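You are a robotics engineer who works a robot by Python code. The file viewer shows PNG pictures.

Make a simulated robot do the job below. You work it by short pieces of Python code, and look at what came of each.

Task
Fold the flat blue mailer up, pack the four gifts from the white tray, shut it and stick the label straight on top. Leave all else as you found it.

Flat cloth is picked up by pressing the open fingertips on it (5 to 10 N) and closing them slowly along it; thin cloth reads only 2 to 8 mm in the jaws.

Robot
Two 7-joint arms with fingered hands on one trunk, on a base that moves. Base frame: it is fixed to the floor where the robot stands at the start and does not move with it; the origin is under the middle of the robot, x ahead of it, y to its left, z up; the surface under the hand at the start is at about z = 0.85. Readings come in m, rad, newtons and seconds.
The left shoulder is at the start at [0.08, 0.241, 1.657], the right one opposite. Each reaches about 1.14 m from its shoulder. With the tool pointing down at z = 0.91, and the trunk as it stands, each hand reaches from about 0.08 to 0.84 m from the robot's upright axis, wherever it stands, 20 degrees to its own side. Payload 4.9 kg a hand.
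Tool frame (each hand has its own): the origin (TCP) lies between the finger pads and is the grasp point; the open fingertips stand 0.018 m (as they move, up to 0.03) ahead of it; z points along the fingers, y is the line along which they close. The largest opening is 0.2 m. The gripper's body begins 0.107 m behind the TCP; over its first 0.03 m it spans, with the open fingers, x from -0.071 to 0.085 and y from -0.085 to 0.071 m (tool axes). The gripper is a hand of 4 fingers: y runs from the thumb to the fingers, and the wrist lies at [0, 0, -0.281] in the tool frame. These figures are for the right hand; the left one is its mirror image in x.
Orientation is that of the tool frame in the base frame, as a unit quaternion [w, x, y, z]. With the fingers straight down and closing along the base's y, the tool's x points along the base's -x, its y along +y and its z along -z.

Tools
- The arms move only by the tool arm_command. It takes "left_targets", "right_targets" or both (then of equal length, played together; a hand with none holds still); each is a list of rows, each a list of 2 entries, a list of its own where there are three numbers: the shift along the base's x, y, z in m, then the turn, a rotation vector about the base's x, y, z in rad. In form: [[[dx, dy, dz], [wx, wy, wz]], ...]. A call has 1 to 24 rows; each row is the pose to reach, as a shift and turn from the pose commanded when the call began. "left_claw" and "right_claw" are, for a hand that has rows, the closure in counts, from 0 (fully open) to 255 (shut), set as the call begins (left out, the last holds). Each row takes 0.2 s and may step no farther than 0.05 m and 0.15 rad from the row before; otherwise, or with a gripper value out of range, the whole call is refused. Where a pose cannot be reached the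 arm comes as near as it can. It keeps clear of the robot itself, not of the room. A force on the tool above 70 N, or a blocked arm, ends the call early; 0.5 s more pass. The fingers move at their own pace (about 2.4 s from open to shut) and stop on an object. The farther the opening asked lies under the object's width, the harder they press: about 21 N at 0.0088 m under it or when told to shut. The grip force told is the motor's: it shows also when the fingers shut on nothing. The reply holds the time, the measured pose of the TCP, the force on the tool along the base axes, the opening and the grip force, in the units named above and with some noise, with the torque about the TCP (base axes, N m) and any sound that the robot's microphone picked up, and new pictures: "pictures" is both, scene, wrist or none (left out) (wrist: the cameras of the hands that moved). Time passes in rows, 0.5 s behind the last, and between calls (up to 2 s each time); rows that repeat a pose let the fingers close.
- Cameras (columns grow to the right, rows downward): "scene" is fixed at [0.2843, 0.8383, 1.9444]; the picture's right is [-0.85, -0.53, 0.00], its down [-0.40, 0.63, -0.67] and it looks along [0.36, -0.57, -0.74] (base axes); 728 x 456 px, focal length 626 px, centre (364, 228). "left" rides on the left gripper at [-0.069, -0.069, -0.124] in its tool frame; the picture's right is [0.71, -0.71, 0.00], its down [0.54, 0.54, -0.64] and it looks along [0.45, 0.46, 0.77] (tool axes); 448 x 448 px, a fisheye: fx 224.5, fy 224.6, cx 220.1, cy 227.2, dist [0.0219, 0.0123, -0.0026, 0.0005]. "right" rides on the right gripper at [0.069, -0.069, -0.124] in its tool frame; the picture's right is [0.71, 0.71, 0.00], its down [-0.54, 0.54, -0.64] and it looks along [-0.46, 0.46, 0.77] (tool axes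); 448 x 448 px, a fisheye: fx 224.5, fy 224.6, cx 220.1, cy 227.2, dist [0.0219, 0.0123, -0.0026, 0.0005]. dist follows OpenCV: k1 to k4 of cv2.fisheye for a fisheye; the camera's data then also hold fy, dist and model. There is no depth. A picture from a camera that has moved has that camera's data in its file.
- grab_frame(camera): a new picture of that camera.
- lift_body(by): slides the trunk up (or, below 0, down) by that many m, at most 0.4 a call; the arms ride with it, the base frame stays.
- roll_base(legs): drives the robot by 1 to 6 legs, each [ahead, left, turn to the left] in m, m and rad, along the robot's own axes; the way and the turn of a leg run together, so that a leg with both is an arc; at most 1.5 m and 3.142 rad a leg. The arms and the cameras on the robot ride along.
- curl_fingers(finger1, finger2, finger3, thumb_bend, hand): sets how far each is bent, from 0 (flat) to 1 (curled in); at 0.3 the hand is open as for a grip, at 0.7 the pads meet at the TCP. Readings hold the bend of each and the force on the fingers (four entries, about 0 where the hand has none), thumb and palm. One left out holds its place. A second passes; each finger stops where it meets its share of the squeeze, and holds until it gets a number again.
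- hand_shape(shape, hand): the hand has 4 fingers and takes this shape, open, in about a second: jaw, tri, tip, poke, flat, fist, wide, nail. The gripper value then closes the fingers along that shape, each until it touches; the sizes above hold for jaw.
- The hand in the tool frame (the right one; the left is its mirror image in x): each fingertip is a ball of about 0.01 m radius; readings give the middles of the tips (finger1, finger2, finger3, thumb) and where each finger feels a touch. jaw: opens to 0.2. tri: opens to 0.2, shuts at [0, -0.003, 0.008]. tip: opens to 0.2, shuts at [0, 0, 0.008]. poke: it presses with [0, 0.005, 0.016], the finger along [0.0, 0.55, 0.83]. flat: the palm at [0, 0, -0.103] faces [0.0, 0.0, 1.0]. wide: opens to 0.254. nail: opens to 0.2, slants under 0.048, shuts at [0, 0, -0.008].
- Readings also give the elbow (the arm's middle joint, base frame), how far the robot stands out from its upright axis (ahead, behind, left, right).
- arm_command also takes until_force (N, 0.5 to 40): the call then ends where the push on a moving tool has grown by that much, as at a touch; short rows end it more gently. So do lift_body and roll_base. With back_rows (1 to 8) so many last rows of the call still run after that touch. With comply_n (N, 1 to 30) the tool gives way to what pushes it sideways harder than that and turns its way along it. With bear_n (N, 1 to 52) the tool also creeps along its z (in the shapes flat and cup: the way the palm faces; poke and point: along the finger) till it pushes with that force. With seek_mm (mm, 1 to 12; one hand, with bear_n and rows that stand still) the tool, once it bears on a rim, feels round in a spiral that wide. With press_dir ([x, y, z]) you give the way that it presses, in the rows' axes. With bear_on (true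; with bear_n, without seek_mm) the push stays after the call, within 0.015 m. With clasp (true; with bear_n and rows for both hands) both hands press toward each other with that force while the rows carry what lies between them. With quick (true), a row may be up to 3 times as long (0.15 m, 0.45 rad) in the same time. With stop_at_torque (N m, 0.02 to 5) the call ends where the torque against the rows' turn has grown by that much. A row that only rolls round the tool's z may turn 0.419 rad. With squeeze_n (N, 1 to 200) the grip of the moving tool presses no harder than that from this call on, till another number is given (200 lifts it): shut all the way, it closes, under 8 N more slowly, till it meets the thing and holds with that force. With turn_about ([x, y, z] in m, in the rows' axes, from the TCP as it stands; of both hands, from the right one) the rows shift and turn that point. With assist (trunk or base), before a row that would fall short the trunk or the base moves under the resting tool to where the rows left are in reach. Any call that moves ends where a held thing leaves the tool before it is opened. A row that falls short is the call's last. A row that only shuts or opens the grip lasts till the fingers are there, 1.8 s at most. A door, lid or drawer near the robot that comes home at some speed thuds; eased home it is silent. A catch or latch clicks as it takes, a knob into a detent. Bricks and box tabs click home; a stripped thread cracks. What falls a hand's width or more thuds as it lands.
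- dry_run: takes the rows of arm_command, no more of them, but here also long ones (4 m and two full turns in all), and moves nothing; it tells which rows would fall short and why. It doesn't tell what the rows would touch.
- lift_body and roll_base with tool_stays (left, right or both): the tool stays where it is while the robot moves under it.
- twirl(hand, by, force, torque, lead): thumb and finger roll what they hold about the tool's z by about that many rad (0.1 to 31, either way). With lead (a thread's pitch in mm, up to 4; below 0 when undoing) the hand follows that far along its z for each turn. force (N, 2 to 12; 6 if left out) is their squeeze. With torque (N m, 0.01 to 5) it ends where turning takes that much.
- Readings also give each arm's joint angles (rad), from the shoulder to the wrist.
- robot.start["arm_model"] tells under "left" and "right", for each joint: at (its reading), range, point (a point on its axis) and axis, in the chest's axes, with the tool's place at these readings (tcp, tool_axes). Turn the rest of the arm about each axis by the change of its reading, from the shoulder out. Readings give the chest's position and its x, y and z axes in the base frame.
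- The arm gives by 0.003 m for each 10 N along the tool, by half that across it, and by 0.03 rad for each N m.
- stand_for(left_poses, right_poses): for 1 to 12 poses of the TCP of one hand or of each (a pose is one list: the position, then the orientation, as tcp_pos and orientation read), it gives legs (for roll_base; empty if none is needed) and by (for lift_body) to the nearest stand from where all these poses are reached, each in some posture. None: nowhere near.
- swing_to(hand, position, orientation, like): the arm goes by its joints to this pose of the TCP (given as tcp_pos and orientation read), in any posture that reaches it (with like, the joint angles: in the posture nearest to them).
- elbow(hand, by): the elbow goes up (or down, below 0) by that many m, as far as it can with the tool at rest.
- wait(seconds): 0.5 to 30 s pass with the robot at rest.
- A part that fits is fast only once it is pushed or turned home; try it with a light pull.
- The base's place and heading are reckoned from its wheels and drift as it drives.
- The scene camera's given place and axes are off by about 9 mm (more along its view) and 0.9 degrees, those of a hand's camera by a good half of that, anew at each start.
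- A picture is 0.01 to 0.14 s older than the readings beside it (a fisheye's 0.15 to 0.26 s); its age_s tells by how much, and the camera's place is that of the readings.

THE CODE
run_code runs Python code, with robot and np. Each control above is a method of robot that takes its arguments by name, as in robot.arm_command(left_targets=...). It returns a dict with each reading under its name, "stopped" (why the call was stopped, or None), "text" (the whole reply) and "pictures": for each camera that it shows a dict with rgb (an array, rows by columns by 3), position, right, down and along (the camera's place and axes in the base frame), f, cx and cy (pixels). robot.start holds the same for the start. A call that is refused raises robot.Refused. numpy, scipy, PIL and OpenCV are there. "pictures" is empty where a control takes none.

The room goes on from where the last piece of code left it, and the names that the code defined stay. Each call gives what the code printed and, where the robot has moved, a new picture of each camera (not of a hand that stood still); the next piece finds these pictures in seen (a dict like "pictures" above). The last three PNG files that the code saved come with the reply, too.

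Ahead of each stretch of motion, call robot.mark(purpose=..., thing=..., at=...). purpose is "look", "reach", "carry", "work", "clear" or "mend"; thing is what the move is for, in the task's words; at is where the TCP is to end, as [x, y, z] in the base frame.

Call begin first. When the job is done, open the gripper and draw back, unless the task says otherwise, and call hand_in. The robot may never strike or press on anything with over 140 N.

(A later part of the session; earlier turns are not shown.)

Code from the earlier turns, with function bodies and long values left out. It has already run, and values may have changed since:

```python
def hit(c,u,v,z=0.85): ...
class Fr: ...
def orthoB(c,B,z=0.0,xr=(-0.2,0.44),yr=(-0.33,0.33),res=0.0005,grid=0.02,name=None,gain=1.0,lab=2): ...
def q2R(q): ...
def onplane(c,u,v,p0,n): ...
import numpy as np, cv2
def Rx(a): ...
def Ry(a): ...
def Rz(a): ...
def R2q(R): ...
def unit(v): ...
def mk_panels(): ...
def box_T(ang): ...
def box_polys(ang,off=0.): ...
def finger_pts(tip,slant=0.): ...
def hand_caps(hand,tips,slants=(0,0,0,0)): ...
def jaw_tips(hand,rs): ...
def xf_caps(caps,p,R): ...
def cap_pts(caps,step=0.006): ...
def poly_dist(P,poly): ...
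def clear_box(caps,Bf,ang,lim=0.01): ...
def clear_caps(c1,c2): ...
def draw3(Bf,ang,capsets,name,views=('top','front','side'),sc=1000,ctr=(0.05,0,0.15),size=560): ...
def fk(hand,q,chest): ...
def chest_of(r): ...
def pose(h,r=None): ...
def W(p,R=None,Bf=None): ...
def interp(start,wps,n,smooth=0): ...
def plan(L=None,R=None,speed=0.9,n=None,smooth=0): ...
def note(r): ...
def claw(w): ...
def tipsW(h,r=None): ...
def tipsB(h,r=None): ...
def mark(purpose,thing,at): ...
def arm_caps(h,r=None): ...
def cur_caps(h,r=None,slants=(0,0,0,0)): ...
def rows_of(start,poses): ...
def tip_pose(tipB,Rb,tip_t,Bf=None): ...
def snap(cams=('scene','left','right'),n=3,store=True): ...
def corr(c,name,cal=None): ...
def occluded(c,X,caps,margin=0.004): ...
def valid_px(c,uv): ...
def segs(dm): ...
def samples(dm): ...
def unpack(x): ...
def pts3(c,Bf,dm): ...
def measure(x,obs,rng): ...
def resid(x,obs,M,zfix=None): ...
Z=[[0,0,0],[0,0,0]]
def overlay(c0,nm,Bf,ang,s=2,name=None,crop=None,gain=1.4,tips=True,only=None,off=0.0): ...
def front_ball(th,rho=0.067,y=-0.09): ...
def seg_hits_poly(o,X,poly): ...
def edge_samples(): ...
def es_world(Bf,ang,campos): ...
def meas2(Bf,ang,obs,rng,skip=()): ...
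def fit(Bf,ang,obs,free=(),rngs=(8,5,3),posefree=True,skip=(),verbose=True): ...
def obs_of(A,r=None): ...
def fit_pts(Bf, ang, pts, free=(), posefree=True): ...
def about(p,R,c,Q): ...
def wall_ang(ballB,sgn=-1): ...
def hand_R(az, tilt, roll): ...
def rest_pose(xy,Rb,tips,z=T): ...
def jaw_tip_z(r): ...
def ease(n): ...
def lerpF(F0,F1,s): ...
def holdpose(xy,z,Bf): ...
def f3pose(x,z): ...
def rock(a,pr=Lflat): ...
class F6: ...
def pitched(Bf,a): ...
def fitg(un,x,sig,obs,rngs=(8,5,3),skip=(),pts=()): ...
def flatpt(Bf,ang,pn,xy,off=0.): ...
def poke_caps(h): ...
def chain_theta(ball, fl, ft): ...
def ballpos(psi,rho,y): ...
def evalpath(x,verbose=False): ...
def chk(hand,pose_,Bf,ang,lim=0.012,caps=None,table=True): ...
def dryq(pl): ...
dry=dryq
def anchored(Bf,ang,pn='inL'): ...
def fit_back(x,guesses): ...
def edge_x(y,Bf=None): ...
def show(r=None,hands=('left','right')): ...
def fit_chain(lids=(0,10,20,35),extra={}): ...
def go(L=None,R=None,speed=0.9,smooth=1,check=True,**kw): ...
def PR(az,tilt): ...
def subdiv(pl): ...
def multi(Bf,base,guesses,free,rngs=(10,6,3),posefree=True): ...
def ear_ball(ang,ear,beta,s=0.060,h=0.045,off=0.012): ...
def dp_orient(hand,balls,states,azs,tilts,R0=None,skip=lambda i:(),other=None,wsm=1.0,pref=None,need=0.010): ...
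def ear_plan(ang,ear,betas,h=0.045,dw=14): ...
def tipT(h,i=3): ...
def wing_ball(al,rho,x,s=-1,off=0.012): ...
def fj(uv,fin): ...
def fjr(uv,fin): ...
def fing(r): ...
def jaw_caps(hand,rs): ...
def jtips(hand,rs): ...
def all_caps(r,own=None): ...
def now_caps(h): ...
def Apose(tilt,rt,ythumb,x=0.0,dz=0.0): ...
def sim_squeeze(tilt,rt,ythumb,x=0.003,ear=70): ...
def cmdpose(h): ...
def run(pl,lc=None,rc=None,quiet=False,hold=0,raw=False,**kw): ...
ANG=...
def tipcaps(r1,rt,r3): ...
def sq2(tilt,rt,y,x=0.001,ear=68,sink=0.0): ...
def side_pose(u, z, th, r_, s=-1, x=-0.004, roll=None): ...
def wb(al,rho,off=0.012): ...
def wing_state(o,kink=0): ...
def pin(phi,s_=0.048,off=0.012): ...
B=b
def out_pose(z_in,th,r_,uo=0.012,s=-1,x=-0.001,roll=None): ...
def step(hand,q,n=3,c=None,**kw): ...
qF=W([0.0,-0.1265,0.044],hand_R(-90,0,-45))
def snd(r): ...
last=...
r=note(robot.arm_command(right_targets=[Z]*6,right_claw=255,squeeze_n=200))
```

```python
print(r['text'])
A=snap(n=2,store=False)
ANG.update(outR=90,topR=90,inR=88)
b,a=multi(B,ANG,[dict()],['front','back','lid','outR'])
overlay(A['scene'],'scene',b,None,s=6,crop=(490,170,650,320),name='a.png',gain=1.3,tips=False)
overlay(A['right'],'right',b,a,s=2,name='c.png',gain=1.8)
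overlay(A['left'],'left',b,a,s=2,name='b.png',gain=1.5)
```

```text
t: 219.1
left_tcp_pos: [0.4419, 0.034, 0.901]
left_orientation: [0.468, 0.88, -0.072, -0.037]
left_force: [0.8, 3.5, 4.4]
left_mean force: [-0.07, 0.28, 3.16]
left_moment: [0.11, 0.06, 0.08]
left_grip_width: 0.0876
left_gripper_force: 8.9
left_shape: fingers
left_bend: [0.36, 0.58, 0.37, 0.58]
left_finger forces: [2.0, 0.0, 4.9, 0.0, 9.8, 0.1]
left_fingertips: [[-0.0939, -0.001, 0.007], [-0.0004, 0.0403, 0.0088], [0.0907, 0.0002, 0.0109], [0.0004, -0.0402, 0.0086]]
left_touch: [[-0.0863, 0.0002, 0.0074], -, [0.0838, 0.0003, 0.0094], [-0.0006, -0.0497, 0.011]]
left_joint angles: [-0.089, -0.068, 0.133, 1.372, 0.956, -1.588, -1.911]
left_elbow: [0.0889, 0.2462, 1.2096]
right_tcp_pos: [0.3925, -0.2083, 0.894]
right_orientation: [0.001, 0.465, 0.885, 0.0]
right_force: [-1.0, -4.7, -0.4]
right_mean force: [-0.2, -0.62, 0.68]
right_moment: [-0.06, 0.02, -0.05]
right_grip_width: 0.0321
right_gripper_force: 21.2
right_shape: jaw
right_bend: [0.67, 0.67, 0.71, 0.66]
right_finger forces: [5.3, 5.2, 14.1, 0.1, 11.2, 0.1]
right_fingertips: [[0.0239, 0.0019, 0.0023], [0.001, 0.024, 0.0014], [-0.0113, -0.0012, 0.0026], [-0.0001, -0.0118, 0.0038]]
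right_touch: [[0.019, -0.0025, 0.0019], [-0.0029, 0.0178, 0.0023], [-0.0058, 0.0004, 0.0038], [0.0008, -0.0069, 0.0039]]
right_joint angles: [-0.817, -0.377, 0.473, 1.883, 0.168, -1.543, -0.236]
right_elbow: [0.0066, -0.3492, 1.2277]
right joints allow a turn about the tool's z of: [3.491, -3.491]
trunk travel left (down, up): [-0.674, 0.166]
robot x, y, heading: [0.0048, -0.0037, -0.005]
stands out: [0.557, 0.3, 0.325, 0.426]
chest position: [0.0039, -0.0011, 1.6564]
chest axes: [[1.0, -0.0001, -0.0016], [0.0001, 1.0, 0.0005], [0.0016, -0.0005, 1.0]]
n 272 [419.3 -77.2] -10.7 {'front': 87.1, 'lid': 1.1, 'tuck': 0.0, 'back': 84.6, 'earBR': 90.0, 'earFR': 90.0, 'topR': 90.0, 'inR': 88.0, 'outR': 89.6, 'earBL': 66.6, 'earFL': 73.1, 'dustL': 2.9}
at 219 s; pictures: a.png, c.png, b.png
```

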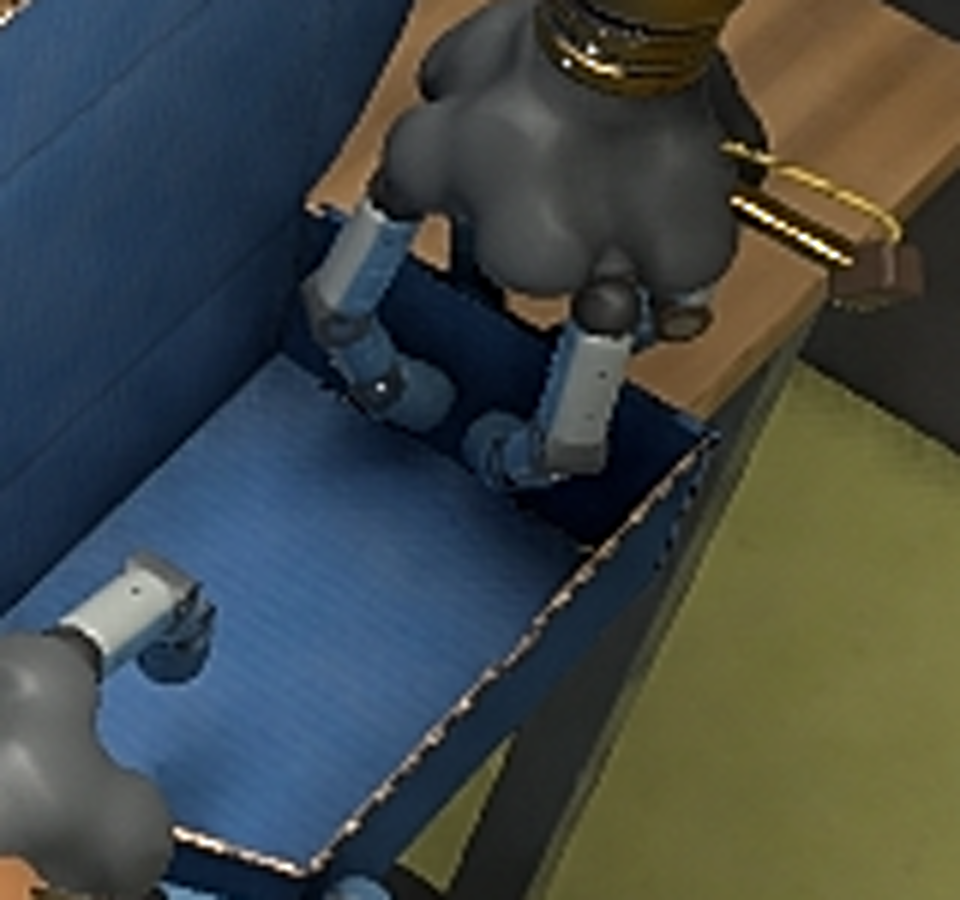

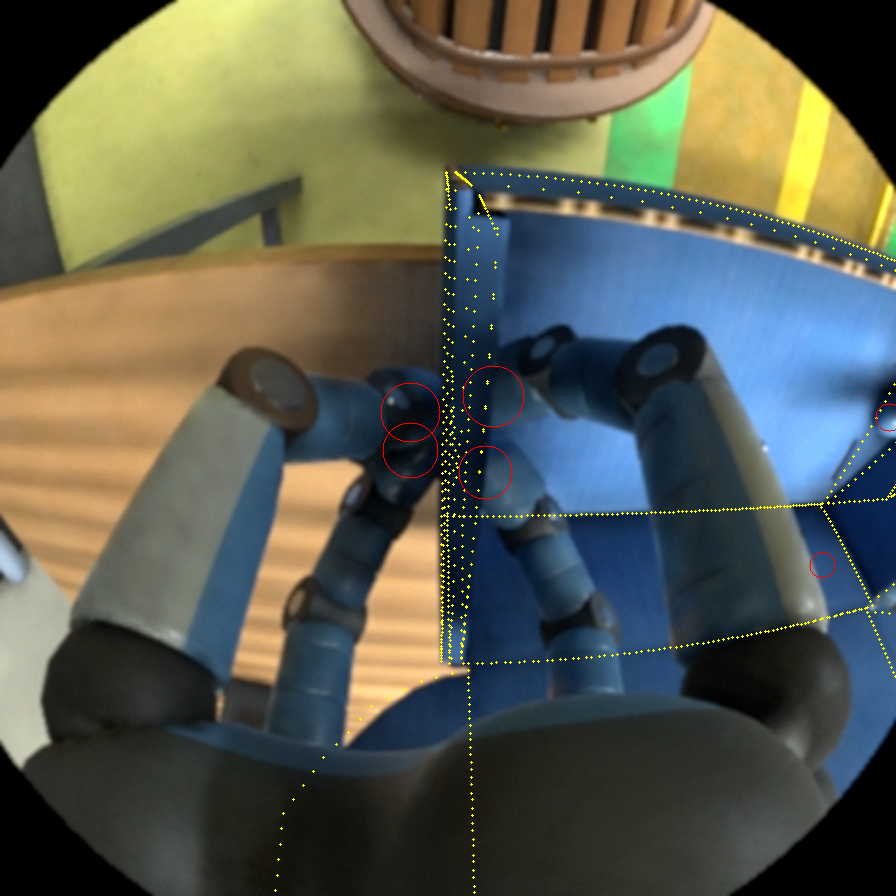

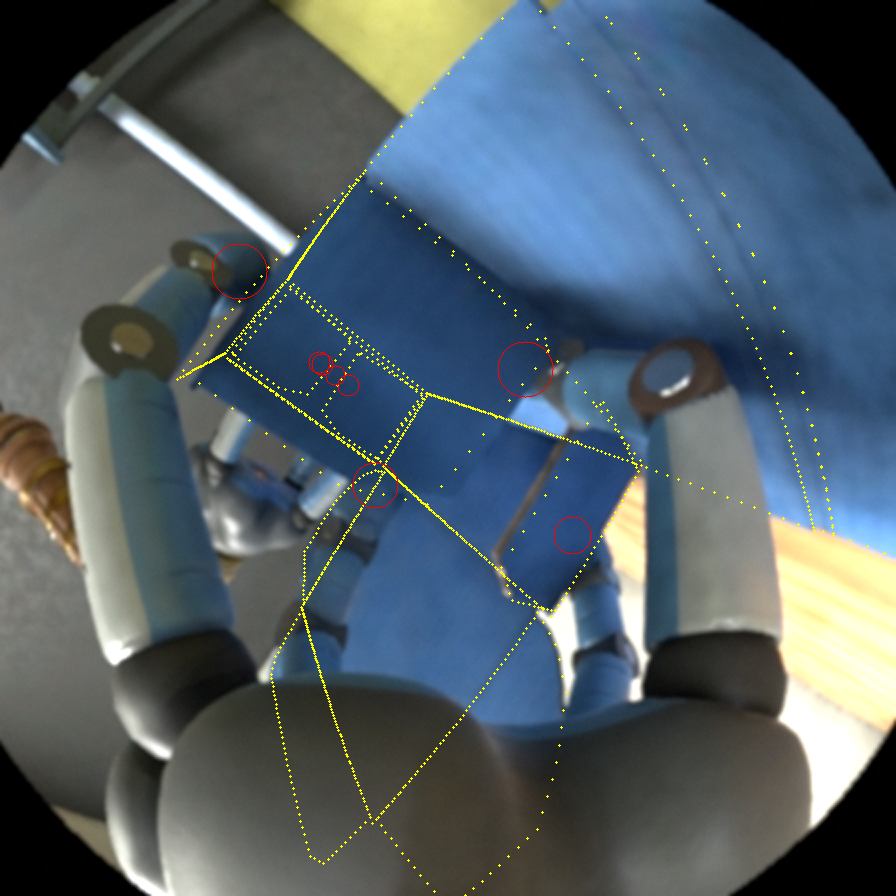

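```python
B=b; ANG.update(a); ANG['front']=90
mark('work','mailer right side wall tabs',pose('right')[0]-[0,0,0.004])
r=note(robot.arm_command(right_targets=[[[0,0,-0.002*i],[0,0,0]] for i in (1,2,3,4,4)],until_force=15)); snd(r)
show(r); print(r['right_gripper_force'],r['right_bend'],np.round(tipsB('right')*1000).tolist())
```

```text
t 220.9  
  left p [  1.6 113.7  50. ] z [ 0.02 -0.83 -0.56] F [1.4 2.9 4.4] w 0.0876 ff [1.9, 0.1, 5.2, 0.0, 10.4, 0.0] q [-0.09 -0.07  0.13  1.37  0.95 -1.59 -1.91]
    touch [[-0.0862, -0.0001, 0.0065], None, [0.0837, -0.0005, 0.0106], [-0.0001, -0.0496, 0.0114]]
  right p [  -1.5 -132.5   40. ] z [ 0. -0. -1.] F [-1.5 -5.9  9.9] w 0.0286 ff [7.9, 9.7, 23.7, 0.0, 0.0, 0.0] q [-0.82 -0.37  0.47  1.87  0.16 -1.53 -0.24]
    touch [[0.0168, -0.0047, 0.0022], [-0.0052, 0.0165, 0.0023], [-0.0045, -0.0013, 0.0037], None]
21.1 [0.68, 0.68, 0.71, 0.67] [[-17.0, -118.0, 38.0], [14.0, -118.0, 38.0], [5.0, -140.0, 37.0], [-9.0, -140.0, 36.0]]
at 221 s; pictures: scene, right
```

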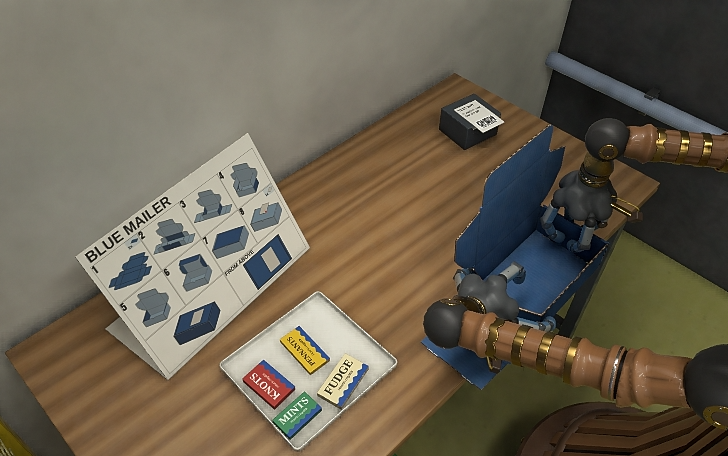

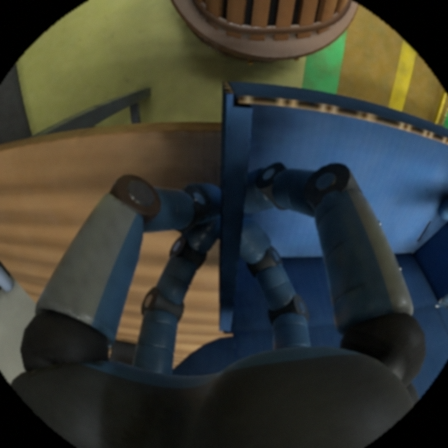

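```python
A=snap(n=4,store=False)
b,a=multi(B,ANG,[dict()],['front','back','lid','outR'])
overlay(A['right'],'right',b,None,s=8,crop=(190,60,310,170),name='c.png',gain=2.0,tips=False)
overlay(A['scene'],'scene',b,None,s=8,crop=(520,190,630,290),name='a.png',gain=1.8,tips=False)
overlay(A['right'],'right',b,a,s=8,crop=(190,60,310,170),name='b.png',gain=2.0,tips=False)
```

```text
n 279 [418.4 -78. ] -10.9 {'front': 87.4, 'lid': 1.4, 'tuck': 0.0, 'back': 84.5, 'earBR': 90.0, 'earFR': 90.0, 'topR': 90.0, 'inR': 88.0, 'outR': 90.1, 'earBL': 66.6, 'earFL': 73.1, 'dustL': 2.9}
at 221 s; pictures: c.png, a.png, b.png
```

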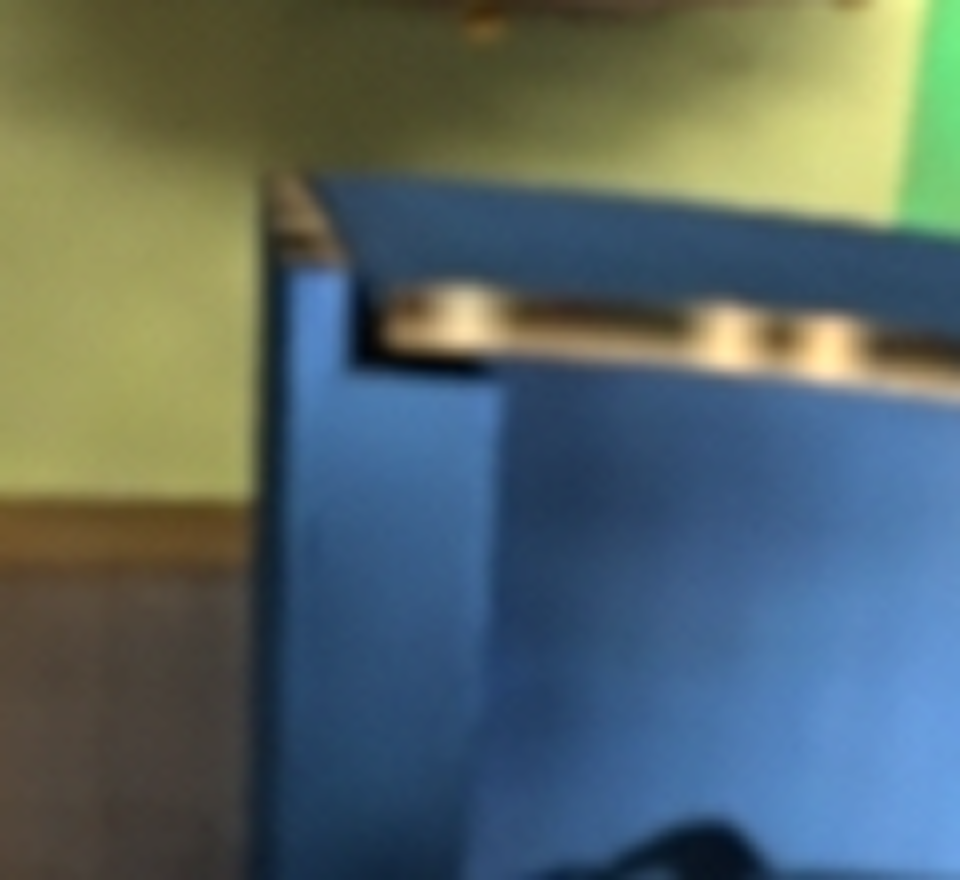

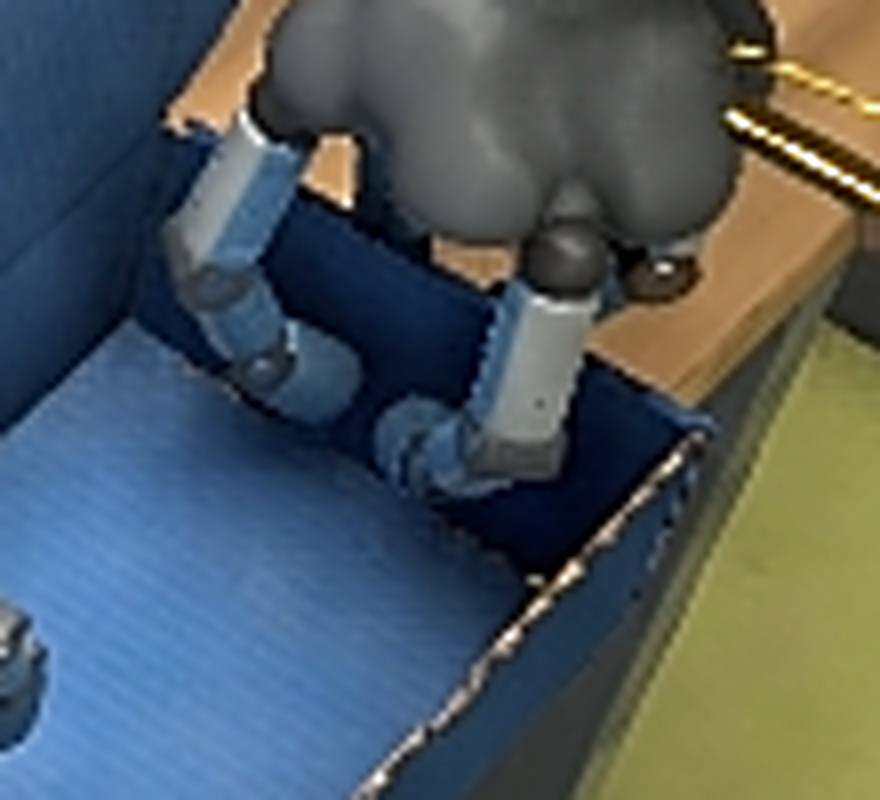

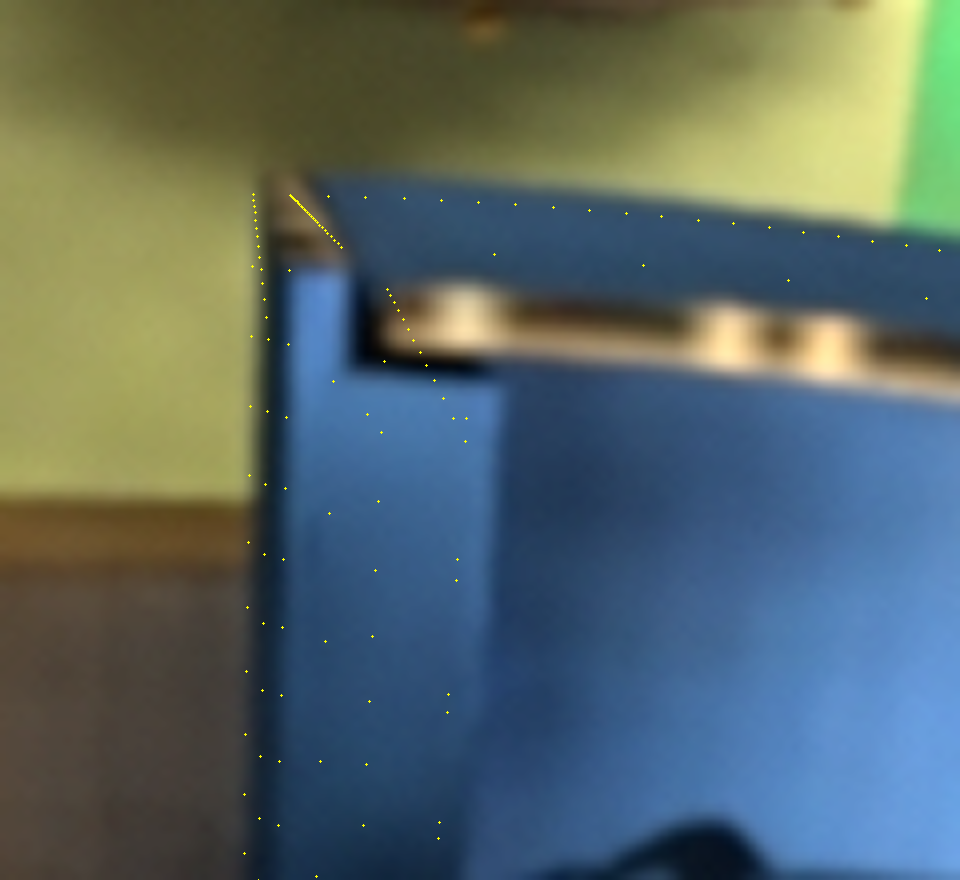

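```python
B=b
r=run(plan(R=[W([-0.001,-0.130,0.044],hand_R(-90,0,-45))],n=2),rc=claw(0.04),hold=2); snd(r)
print(r['right_gripper_force'],r['right_bend'],np.round(tipsB('right')*1000).tolist())
A=snap(n=3,store=False)
overlay(A['right'],'right',b,None,s=4,crop=(130,60,350,350),name='c.png',gain=2.0,tips=False)
overlay(A['scene'],'scene',b,None,s=8,crop=(520,190,630,290),name='a.png',gain=1.8,tips=False)
```

```text
t 222.3  
  right p [  -0.2 -129.3   44. ] z [-0.01  0.   -1.  ] F [-0.2 -1.6 -0.2] w 0.0374 ff [0.2, 0.1, 0.7, 0.0, 0.4, 0.0] q [-0.81 -0.37  0.47  1.88  0.17 -1.55 -0.23]
    touch [None, None, [-0.0106, 0.004, 0.0032], [0.0056, -0.0109, 0.0041]]
0.0 [0.67, 0.67, 0.69, 0.64] [[-15.0, -114.0, 42.0], [17.0, -113.0, 41.0], [12.0, -142.0, 40.0], [-13.0, -141.0, 40.0]]
at 222 s; pictures: scene, right, c.png, a.png
```

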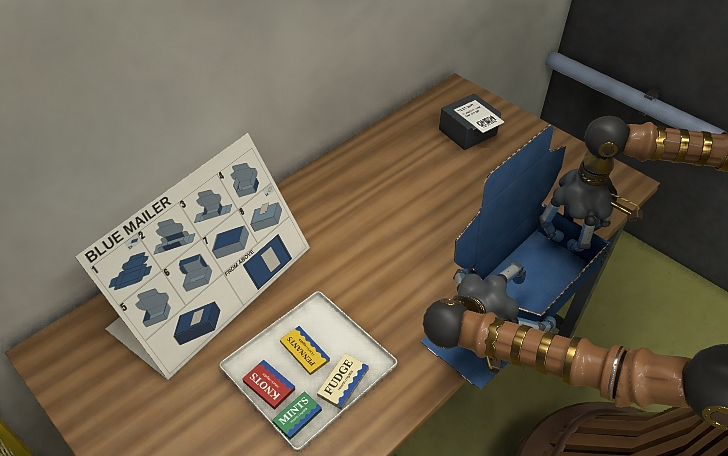

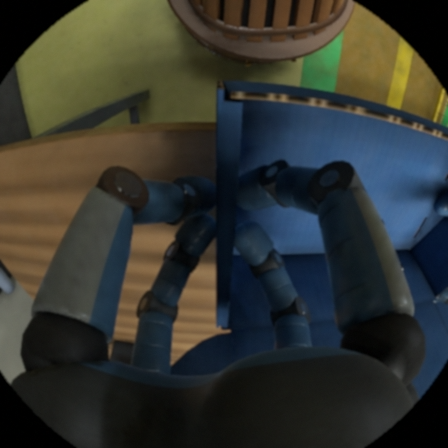

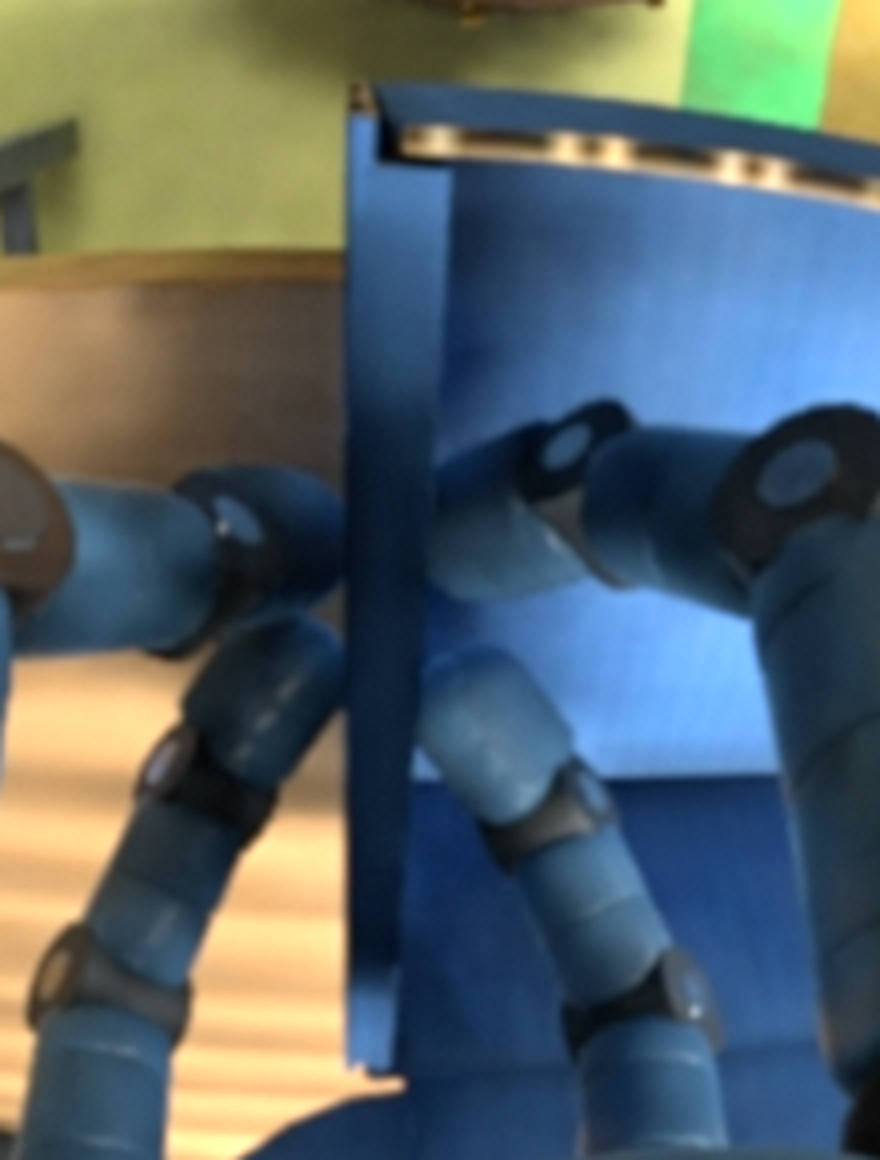

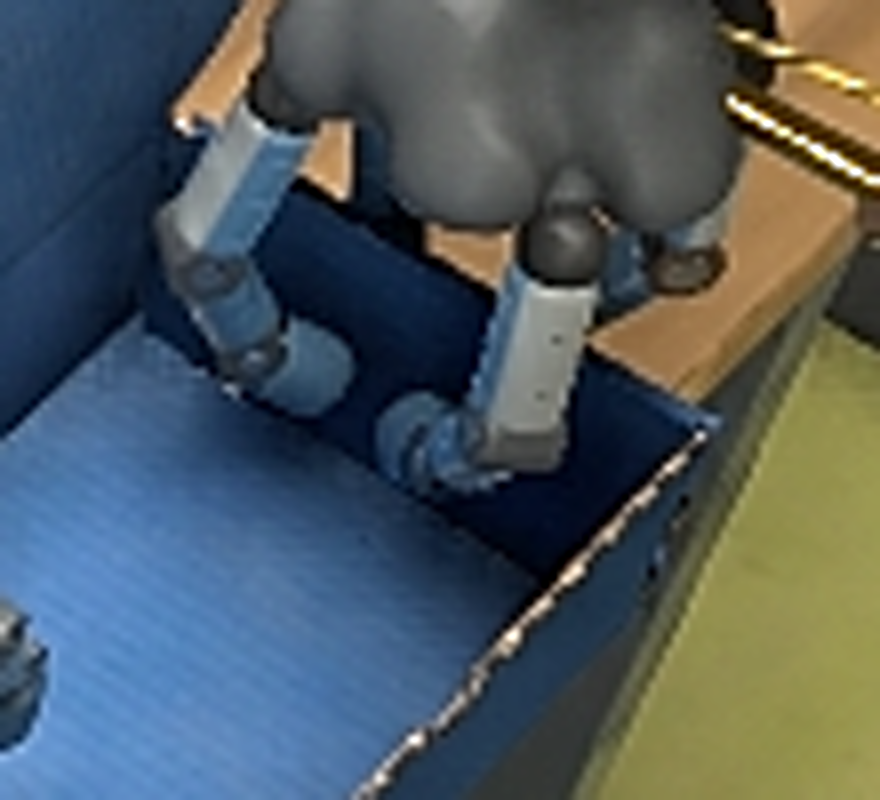

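```python
RV=hand_R(-90,0,-45)
way=[W([-0.001,-0.128,0.048],RV),W([-0.001,-0.126,0.075],RV),W([-0.001,-0.120,0.105],RV),W([0.0,-0.100,0.120],RV)]
mark('reach','mailer right side wall top',way[-1][0])
r=run(plan(R=way,n=6),rc=claw(0.07),hold=1); snd(r)
A=snap(n=3,store=False)
b,a=multi(B,ANG,[dict()],['front','back','lid','outR'])
overlay(A['right'],'right',b,None,s=4,crop=(110,40,330,330),name='c.png',gain=2.0,tips=False)
overlay(A['scene'],'scene',b,None,s=8,crop=(520,190,630,290),name='a.png',gain=1.8,tips=False)
overlay(A['right'],'right',b,a,s=4,crop=(110,40,330,330),name='b.png',gain=2.0,tips=False)
```

```text
t 224.8  
  right p [  -0.7 -101.5  120.4] z [-0. -0. -1.] F [-0.3  0.9  0.4] w 0.0696 ff [0.1, 0.0, 0.0, 0.0, 0.0, 0.0] q [-0.83 -0.34  0.46  2.05  0.15 -1.74 -0.18]
n 291 [417.6 -78.4] -11.3 {'front': 87.5, 'lid': 1.3, 'tuck': 0.0, 'back': 84.8, 'earBR': 90.0, 'earFR': 90.0, 'topR': 90.0, 'inR': 88.0, 'outR': 91.7, 'earBL': 66.6, 'earFL': 73.1, 'dustL': 2.9}
at 225 s; pictures: scene, right, c.png, a.png, b.png
```

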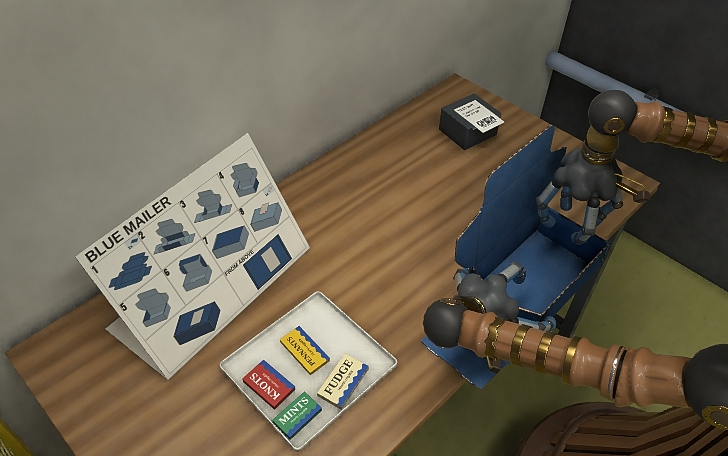

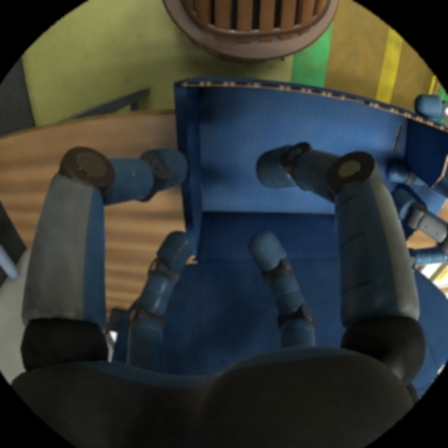

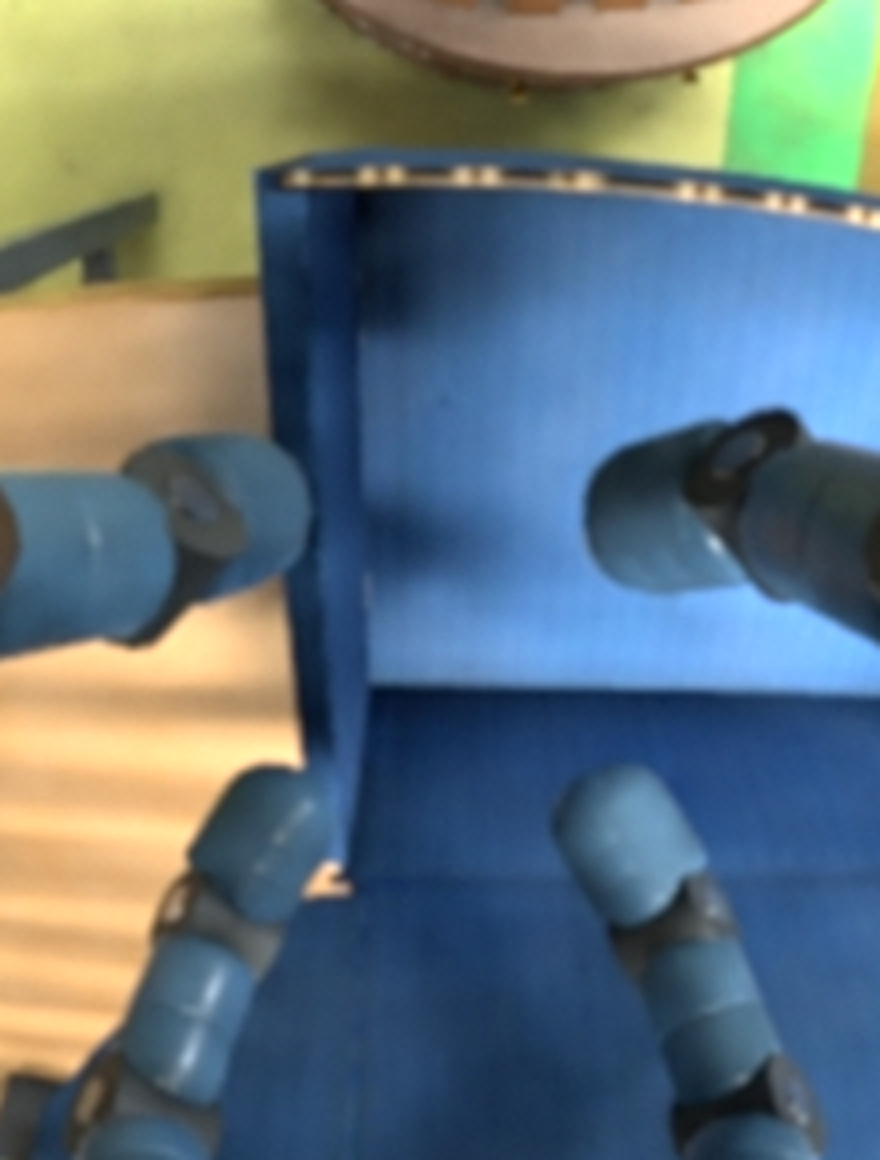

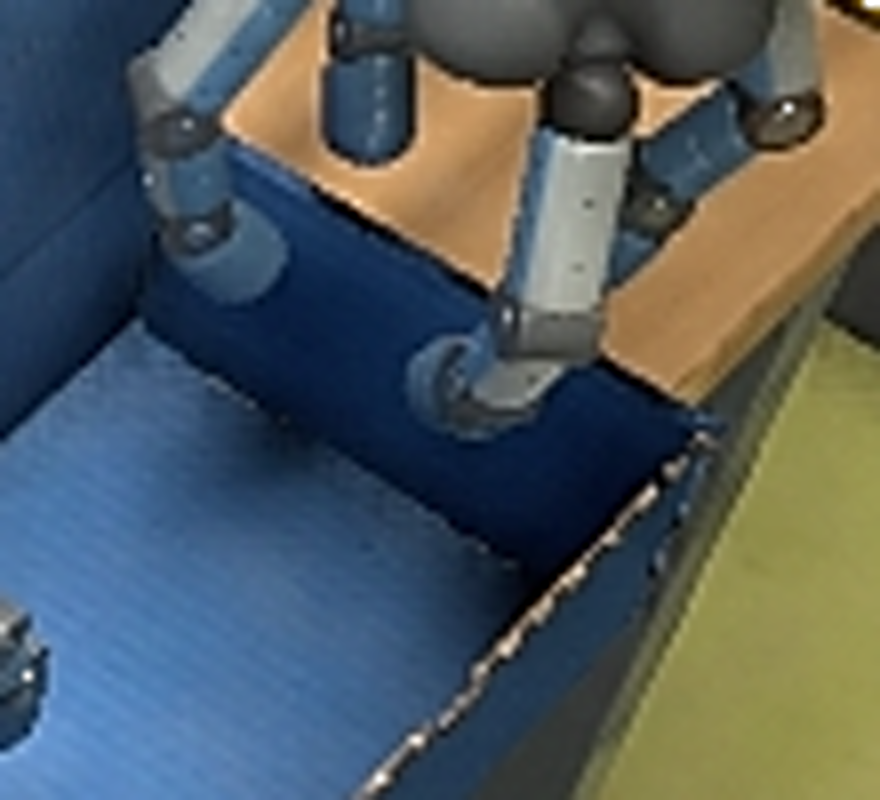

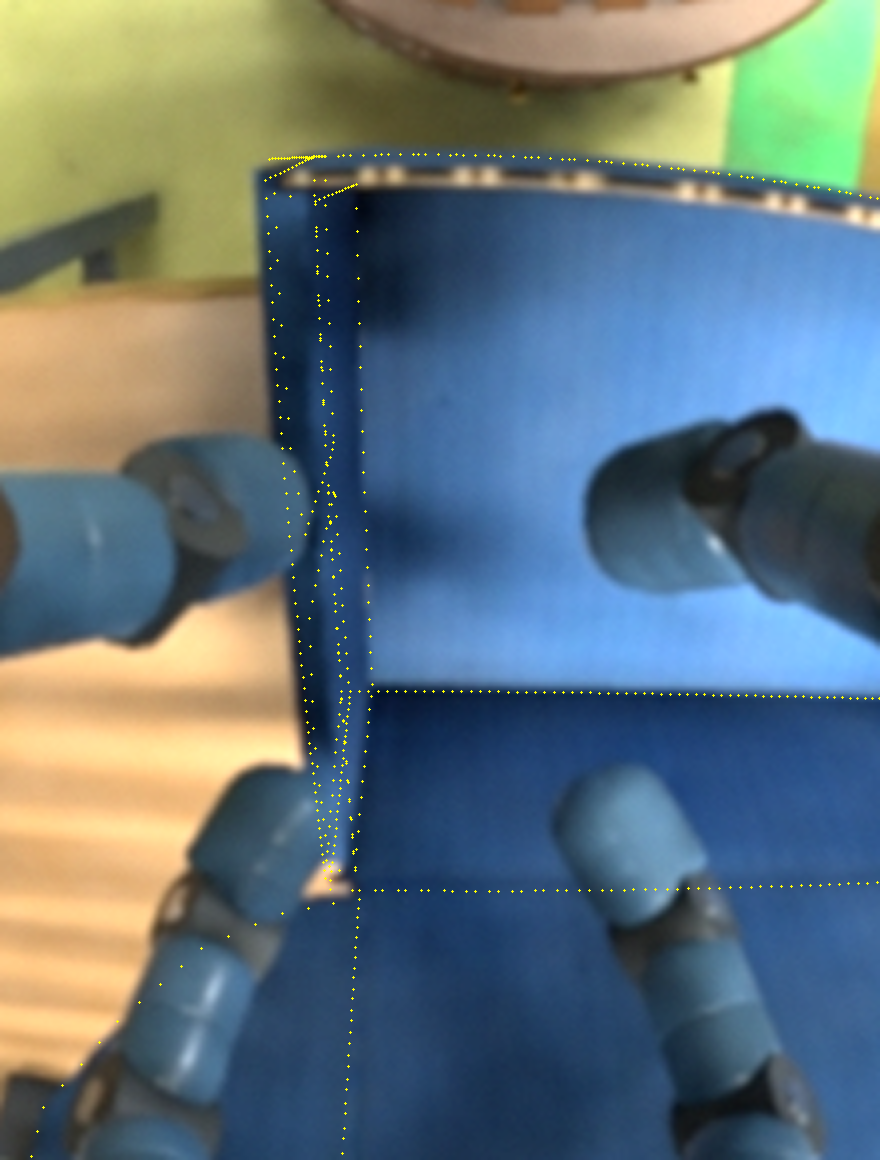

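```python
B=b
tp=tipsB('right'); yo=tp[[2,3],1].mean()-B.l(pose('right')[0])[1]; print(yo,np.round(tp*1000).tolist())
q1=W([0.0,-0.1255-yo,0.108],RV)
mark('work','mailer right side wall tabs',q1[0]-[0,0,0.006])
r=run(plan(R=[q1],n=1),quiet=True)
r=note(robot.arm_command(right_targets=[Z]*7,bear_n=22,press_dir=[0,0,-1])); snd(r); show(r); print(np.round(tipsB('right')*1000,1).tolist())
```

```text
-0.03140685309295463 [[-30.0, -70.0, 112.0], [32.0, -68.0, 112.0], [33.0, -132.0, 113.0], [-30.0, -132.0, 112.0]]
SOUND ['heard: click, click']
t 227.2  ['heard: click, click']
  left p [  1.5 114.5  50.1] z [ 0.03 -0.83 -0.56] F [0.9 0.3 3.1] w 0.0876 ff [1.8, 0.1, 5.4, 0.1, 9.7, 0.1] q [-0.09 -0.07  0.13  1.37  0.96 -1.59 -1.91]
    touch [[-0.0864, -0.0002, 0.0073], None, [0.0845, 0.0, 0.0103], [0.0006, -0.0484, 0.0106]]
  right p [  0.6 -92.6 101.6] z [ 0.   -0.02 -1.  ] F [-1.8  0.3 16. ] w 0.0714 ff [0.1, 0.0, 8.7, 0.0, 14.1, 0.0] q [-0.83 -0.33  0.44  2.    0.13 -1.7  -0.15]
    touch [None, None, [-0.0419, -0.0032, 0.0192], [-0.0008, -0.0466, 0.0195]]
[[-29.9, -61.7, 93.2], [32.4, -60.7, 92.9], [31.7, -123.4, 94.4], [-30.7, -123.4, 94.6]]
at 227 s; pictures: scene, right
```

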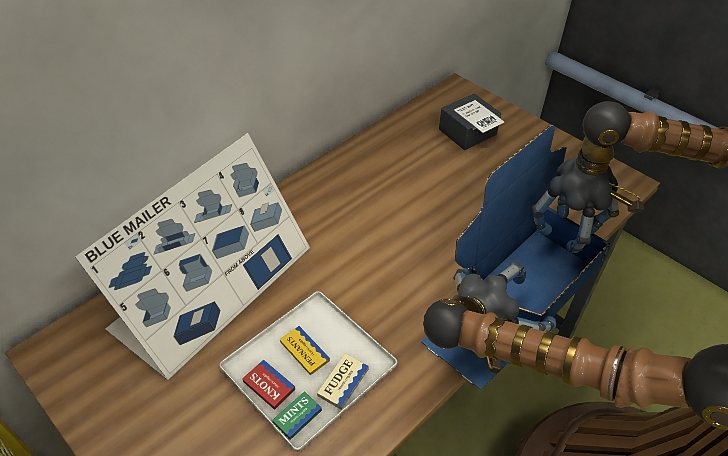

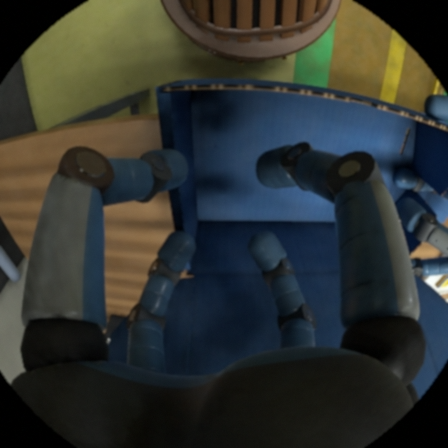

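```python
ANG.update(outR=90,topR=90,inR=90)
Rb=hand_R(90,57,180); pb=B.l(pose('left')[0])
way=[W(pb+[0,0.002,0.005],Rb),W(pb+[0,0.012,0.009],Rb),W(pb+[0,0.06,0.016],Rb),W([-0.005,0.23,0.10],hand_R(90,57,185)),W([-0.015,0.30,0.15],hand_R(90,57,200))]
rows=way[:2]+plan(L=way[2:],n=6)['left'] if False else None
pl=plan(L=way,n=10)
pl['left']=[W(pb+[0,0.0,0.003],Rb),W(pb+[0,0.001,0.005],Rb)]+pl['left']
for q in pl['left']: print(np.round(B.l(q[0])*1000),chk('left',q,B,ANG,caps=jaw_caps('left',[0.13,0.04,0.13,0.04]),lim=0.006,table=False))
assert dry(pl)
mark('clear','mailer front and back walls',way[-1][0])
try: r=run(pl,lc=claw(0.06))
except RuntimeError as e:
    print(e); r=go(L=way[2:])
r=note(robot.hand_shape(shape='jaw',hand='left')); snd(r); show(r)
A=snap(n=2,store=False)
b,a=multi(B,ANG,[dict(earFL=65,earBL=65),dict(earFL=55,earBL=55,back=82,front=85)],['front','back','lid','earFL','earBL','outL'])
overlay(A['scene'],'scene',b,a,s=3,crop=(380,110,680,410),name='a.png',gain=1.2)
overlay(A['left'],'left',b,a,s=2,name='b.png',gain=1.4)
B=b; print([round(edge_x(y)*1000,1) for y in (-0.13,0,0.13,0.21,0.3,0.4)])
```

```text
[  2. 115.  53.] {'base': (1.4, 14), 'earFL': (-2.1, 14), 'earBL': (-0.2, 13), 'outL': (-3.7, 13), 'dustL': (4.3, 8)}
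[  2. 116.  55.] {'base': (3.6, 14), 'earFL': (-2.1, 14), 'earBL': (-1.0, 13), 'outL': (-1.7, 13), 'dustL': (3.6, 8)}
[  2. 126.  59.] {'earFL': (-1.6, 14), 'earBL': (-1.0, 14), 'outL': (1.9, 13)}
[  2. 148.  62.] {'earFL': (3.9, 14), 'earBL': (0.3, 14), 'outL': (5.4, 13)}
[  2. 170.  65.] {}
[ -0. 190.  75.] {}
[ -2. 209.  87.] {}
[ -5. 228.  99.] {}
[ -7. 246. 111.] {}
[-10. 264. 124.] {}
[-12. 282. 137.] {}
[-15. 300. 150.] {}
DRY ['every row is in reach']
t 234.3  
  left p [-12.9 299.7 150.3] z [ 0.   -0.84 -0.54] F [ 0.2 -0.9  0.8] w 0.0606 ff [0.0, 0.0, 0.0, 0.0, 0.1, 0.1] q [-1.48 -0.42  1.45  1.48  1.4  -1.67 -1.46]
t 235.2  
  left p [-12.9 299.8 150.2] z [ 0.   -0.84 -0.54] F [ 0.1 -0.5 -0.1] w 0.1902 ff [0.0, 0.0, 0.0, 0.1, 0.1, 0.1] q [-1.48 -0.42  1.44  1.48  1.4  -1.67 -1.46]
  right p [  0.2 -92.7 101.5] z [ 0.   -0.02 -1.  ] F [-1.7 -0.  20.9] w 0.0699 ff [0.0, 0.0, 6.8, 0.0, 14.0, 0.0] q [-0.83 -0.33  0.44  2.    0.12 -1.71 -0.16]
    touch [None, None, [-0.0432, -0.005, 0.0194], [-0.0036, -0.0468, 0.019]]
n 509 [418.1 -78. ] -11.3 {'front': 87.6, 'lid': 1.2, 'tuck': 0.0, 'back': 84.9, 'earBR': 90.0, 'earFR': 90.0, 'topR': 90.0, 'inR': 90.0, 'outR': 90.0, 'earBL': 63.4, 'earFL': 68.7, 'dustL': 2.9, 'outL': 0.7}
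[np.float64(-48.3), np.float64(-45.5), np.float64(-42.7), np.float64(-41.0), np.float64(-39.0), np.float64(-36.8)]
at 235 s; pictures: scene, left, a.png, b.png
```

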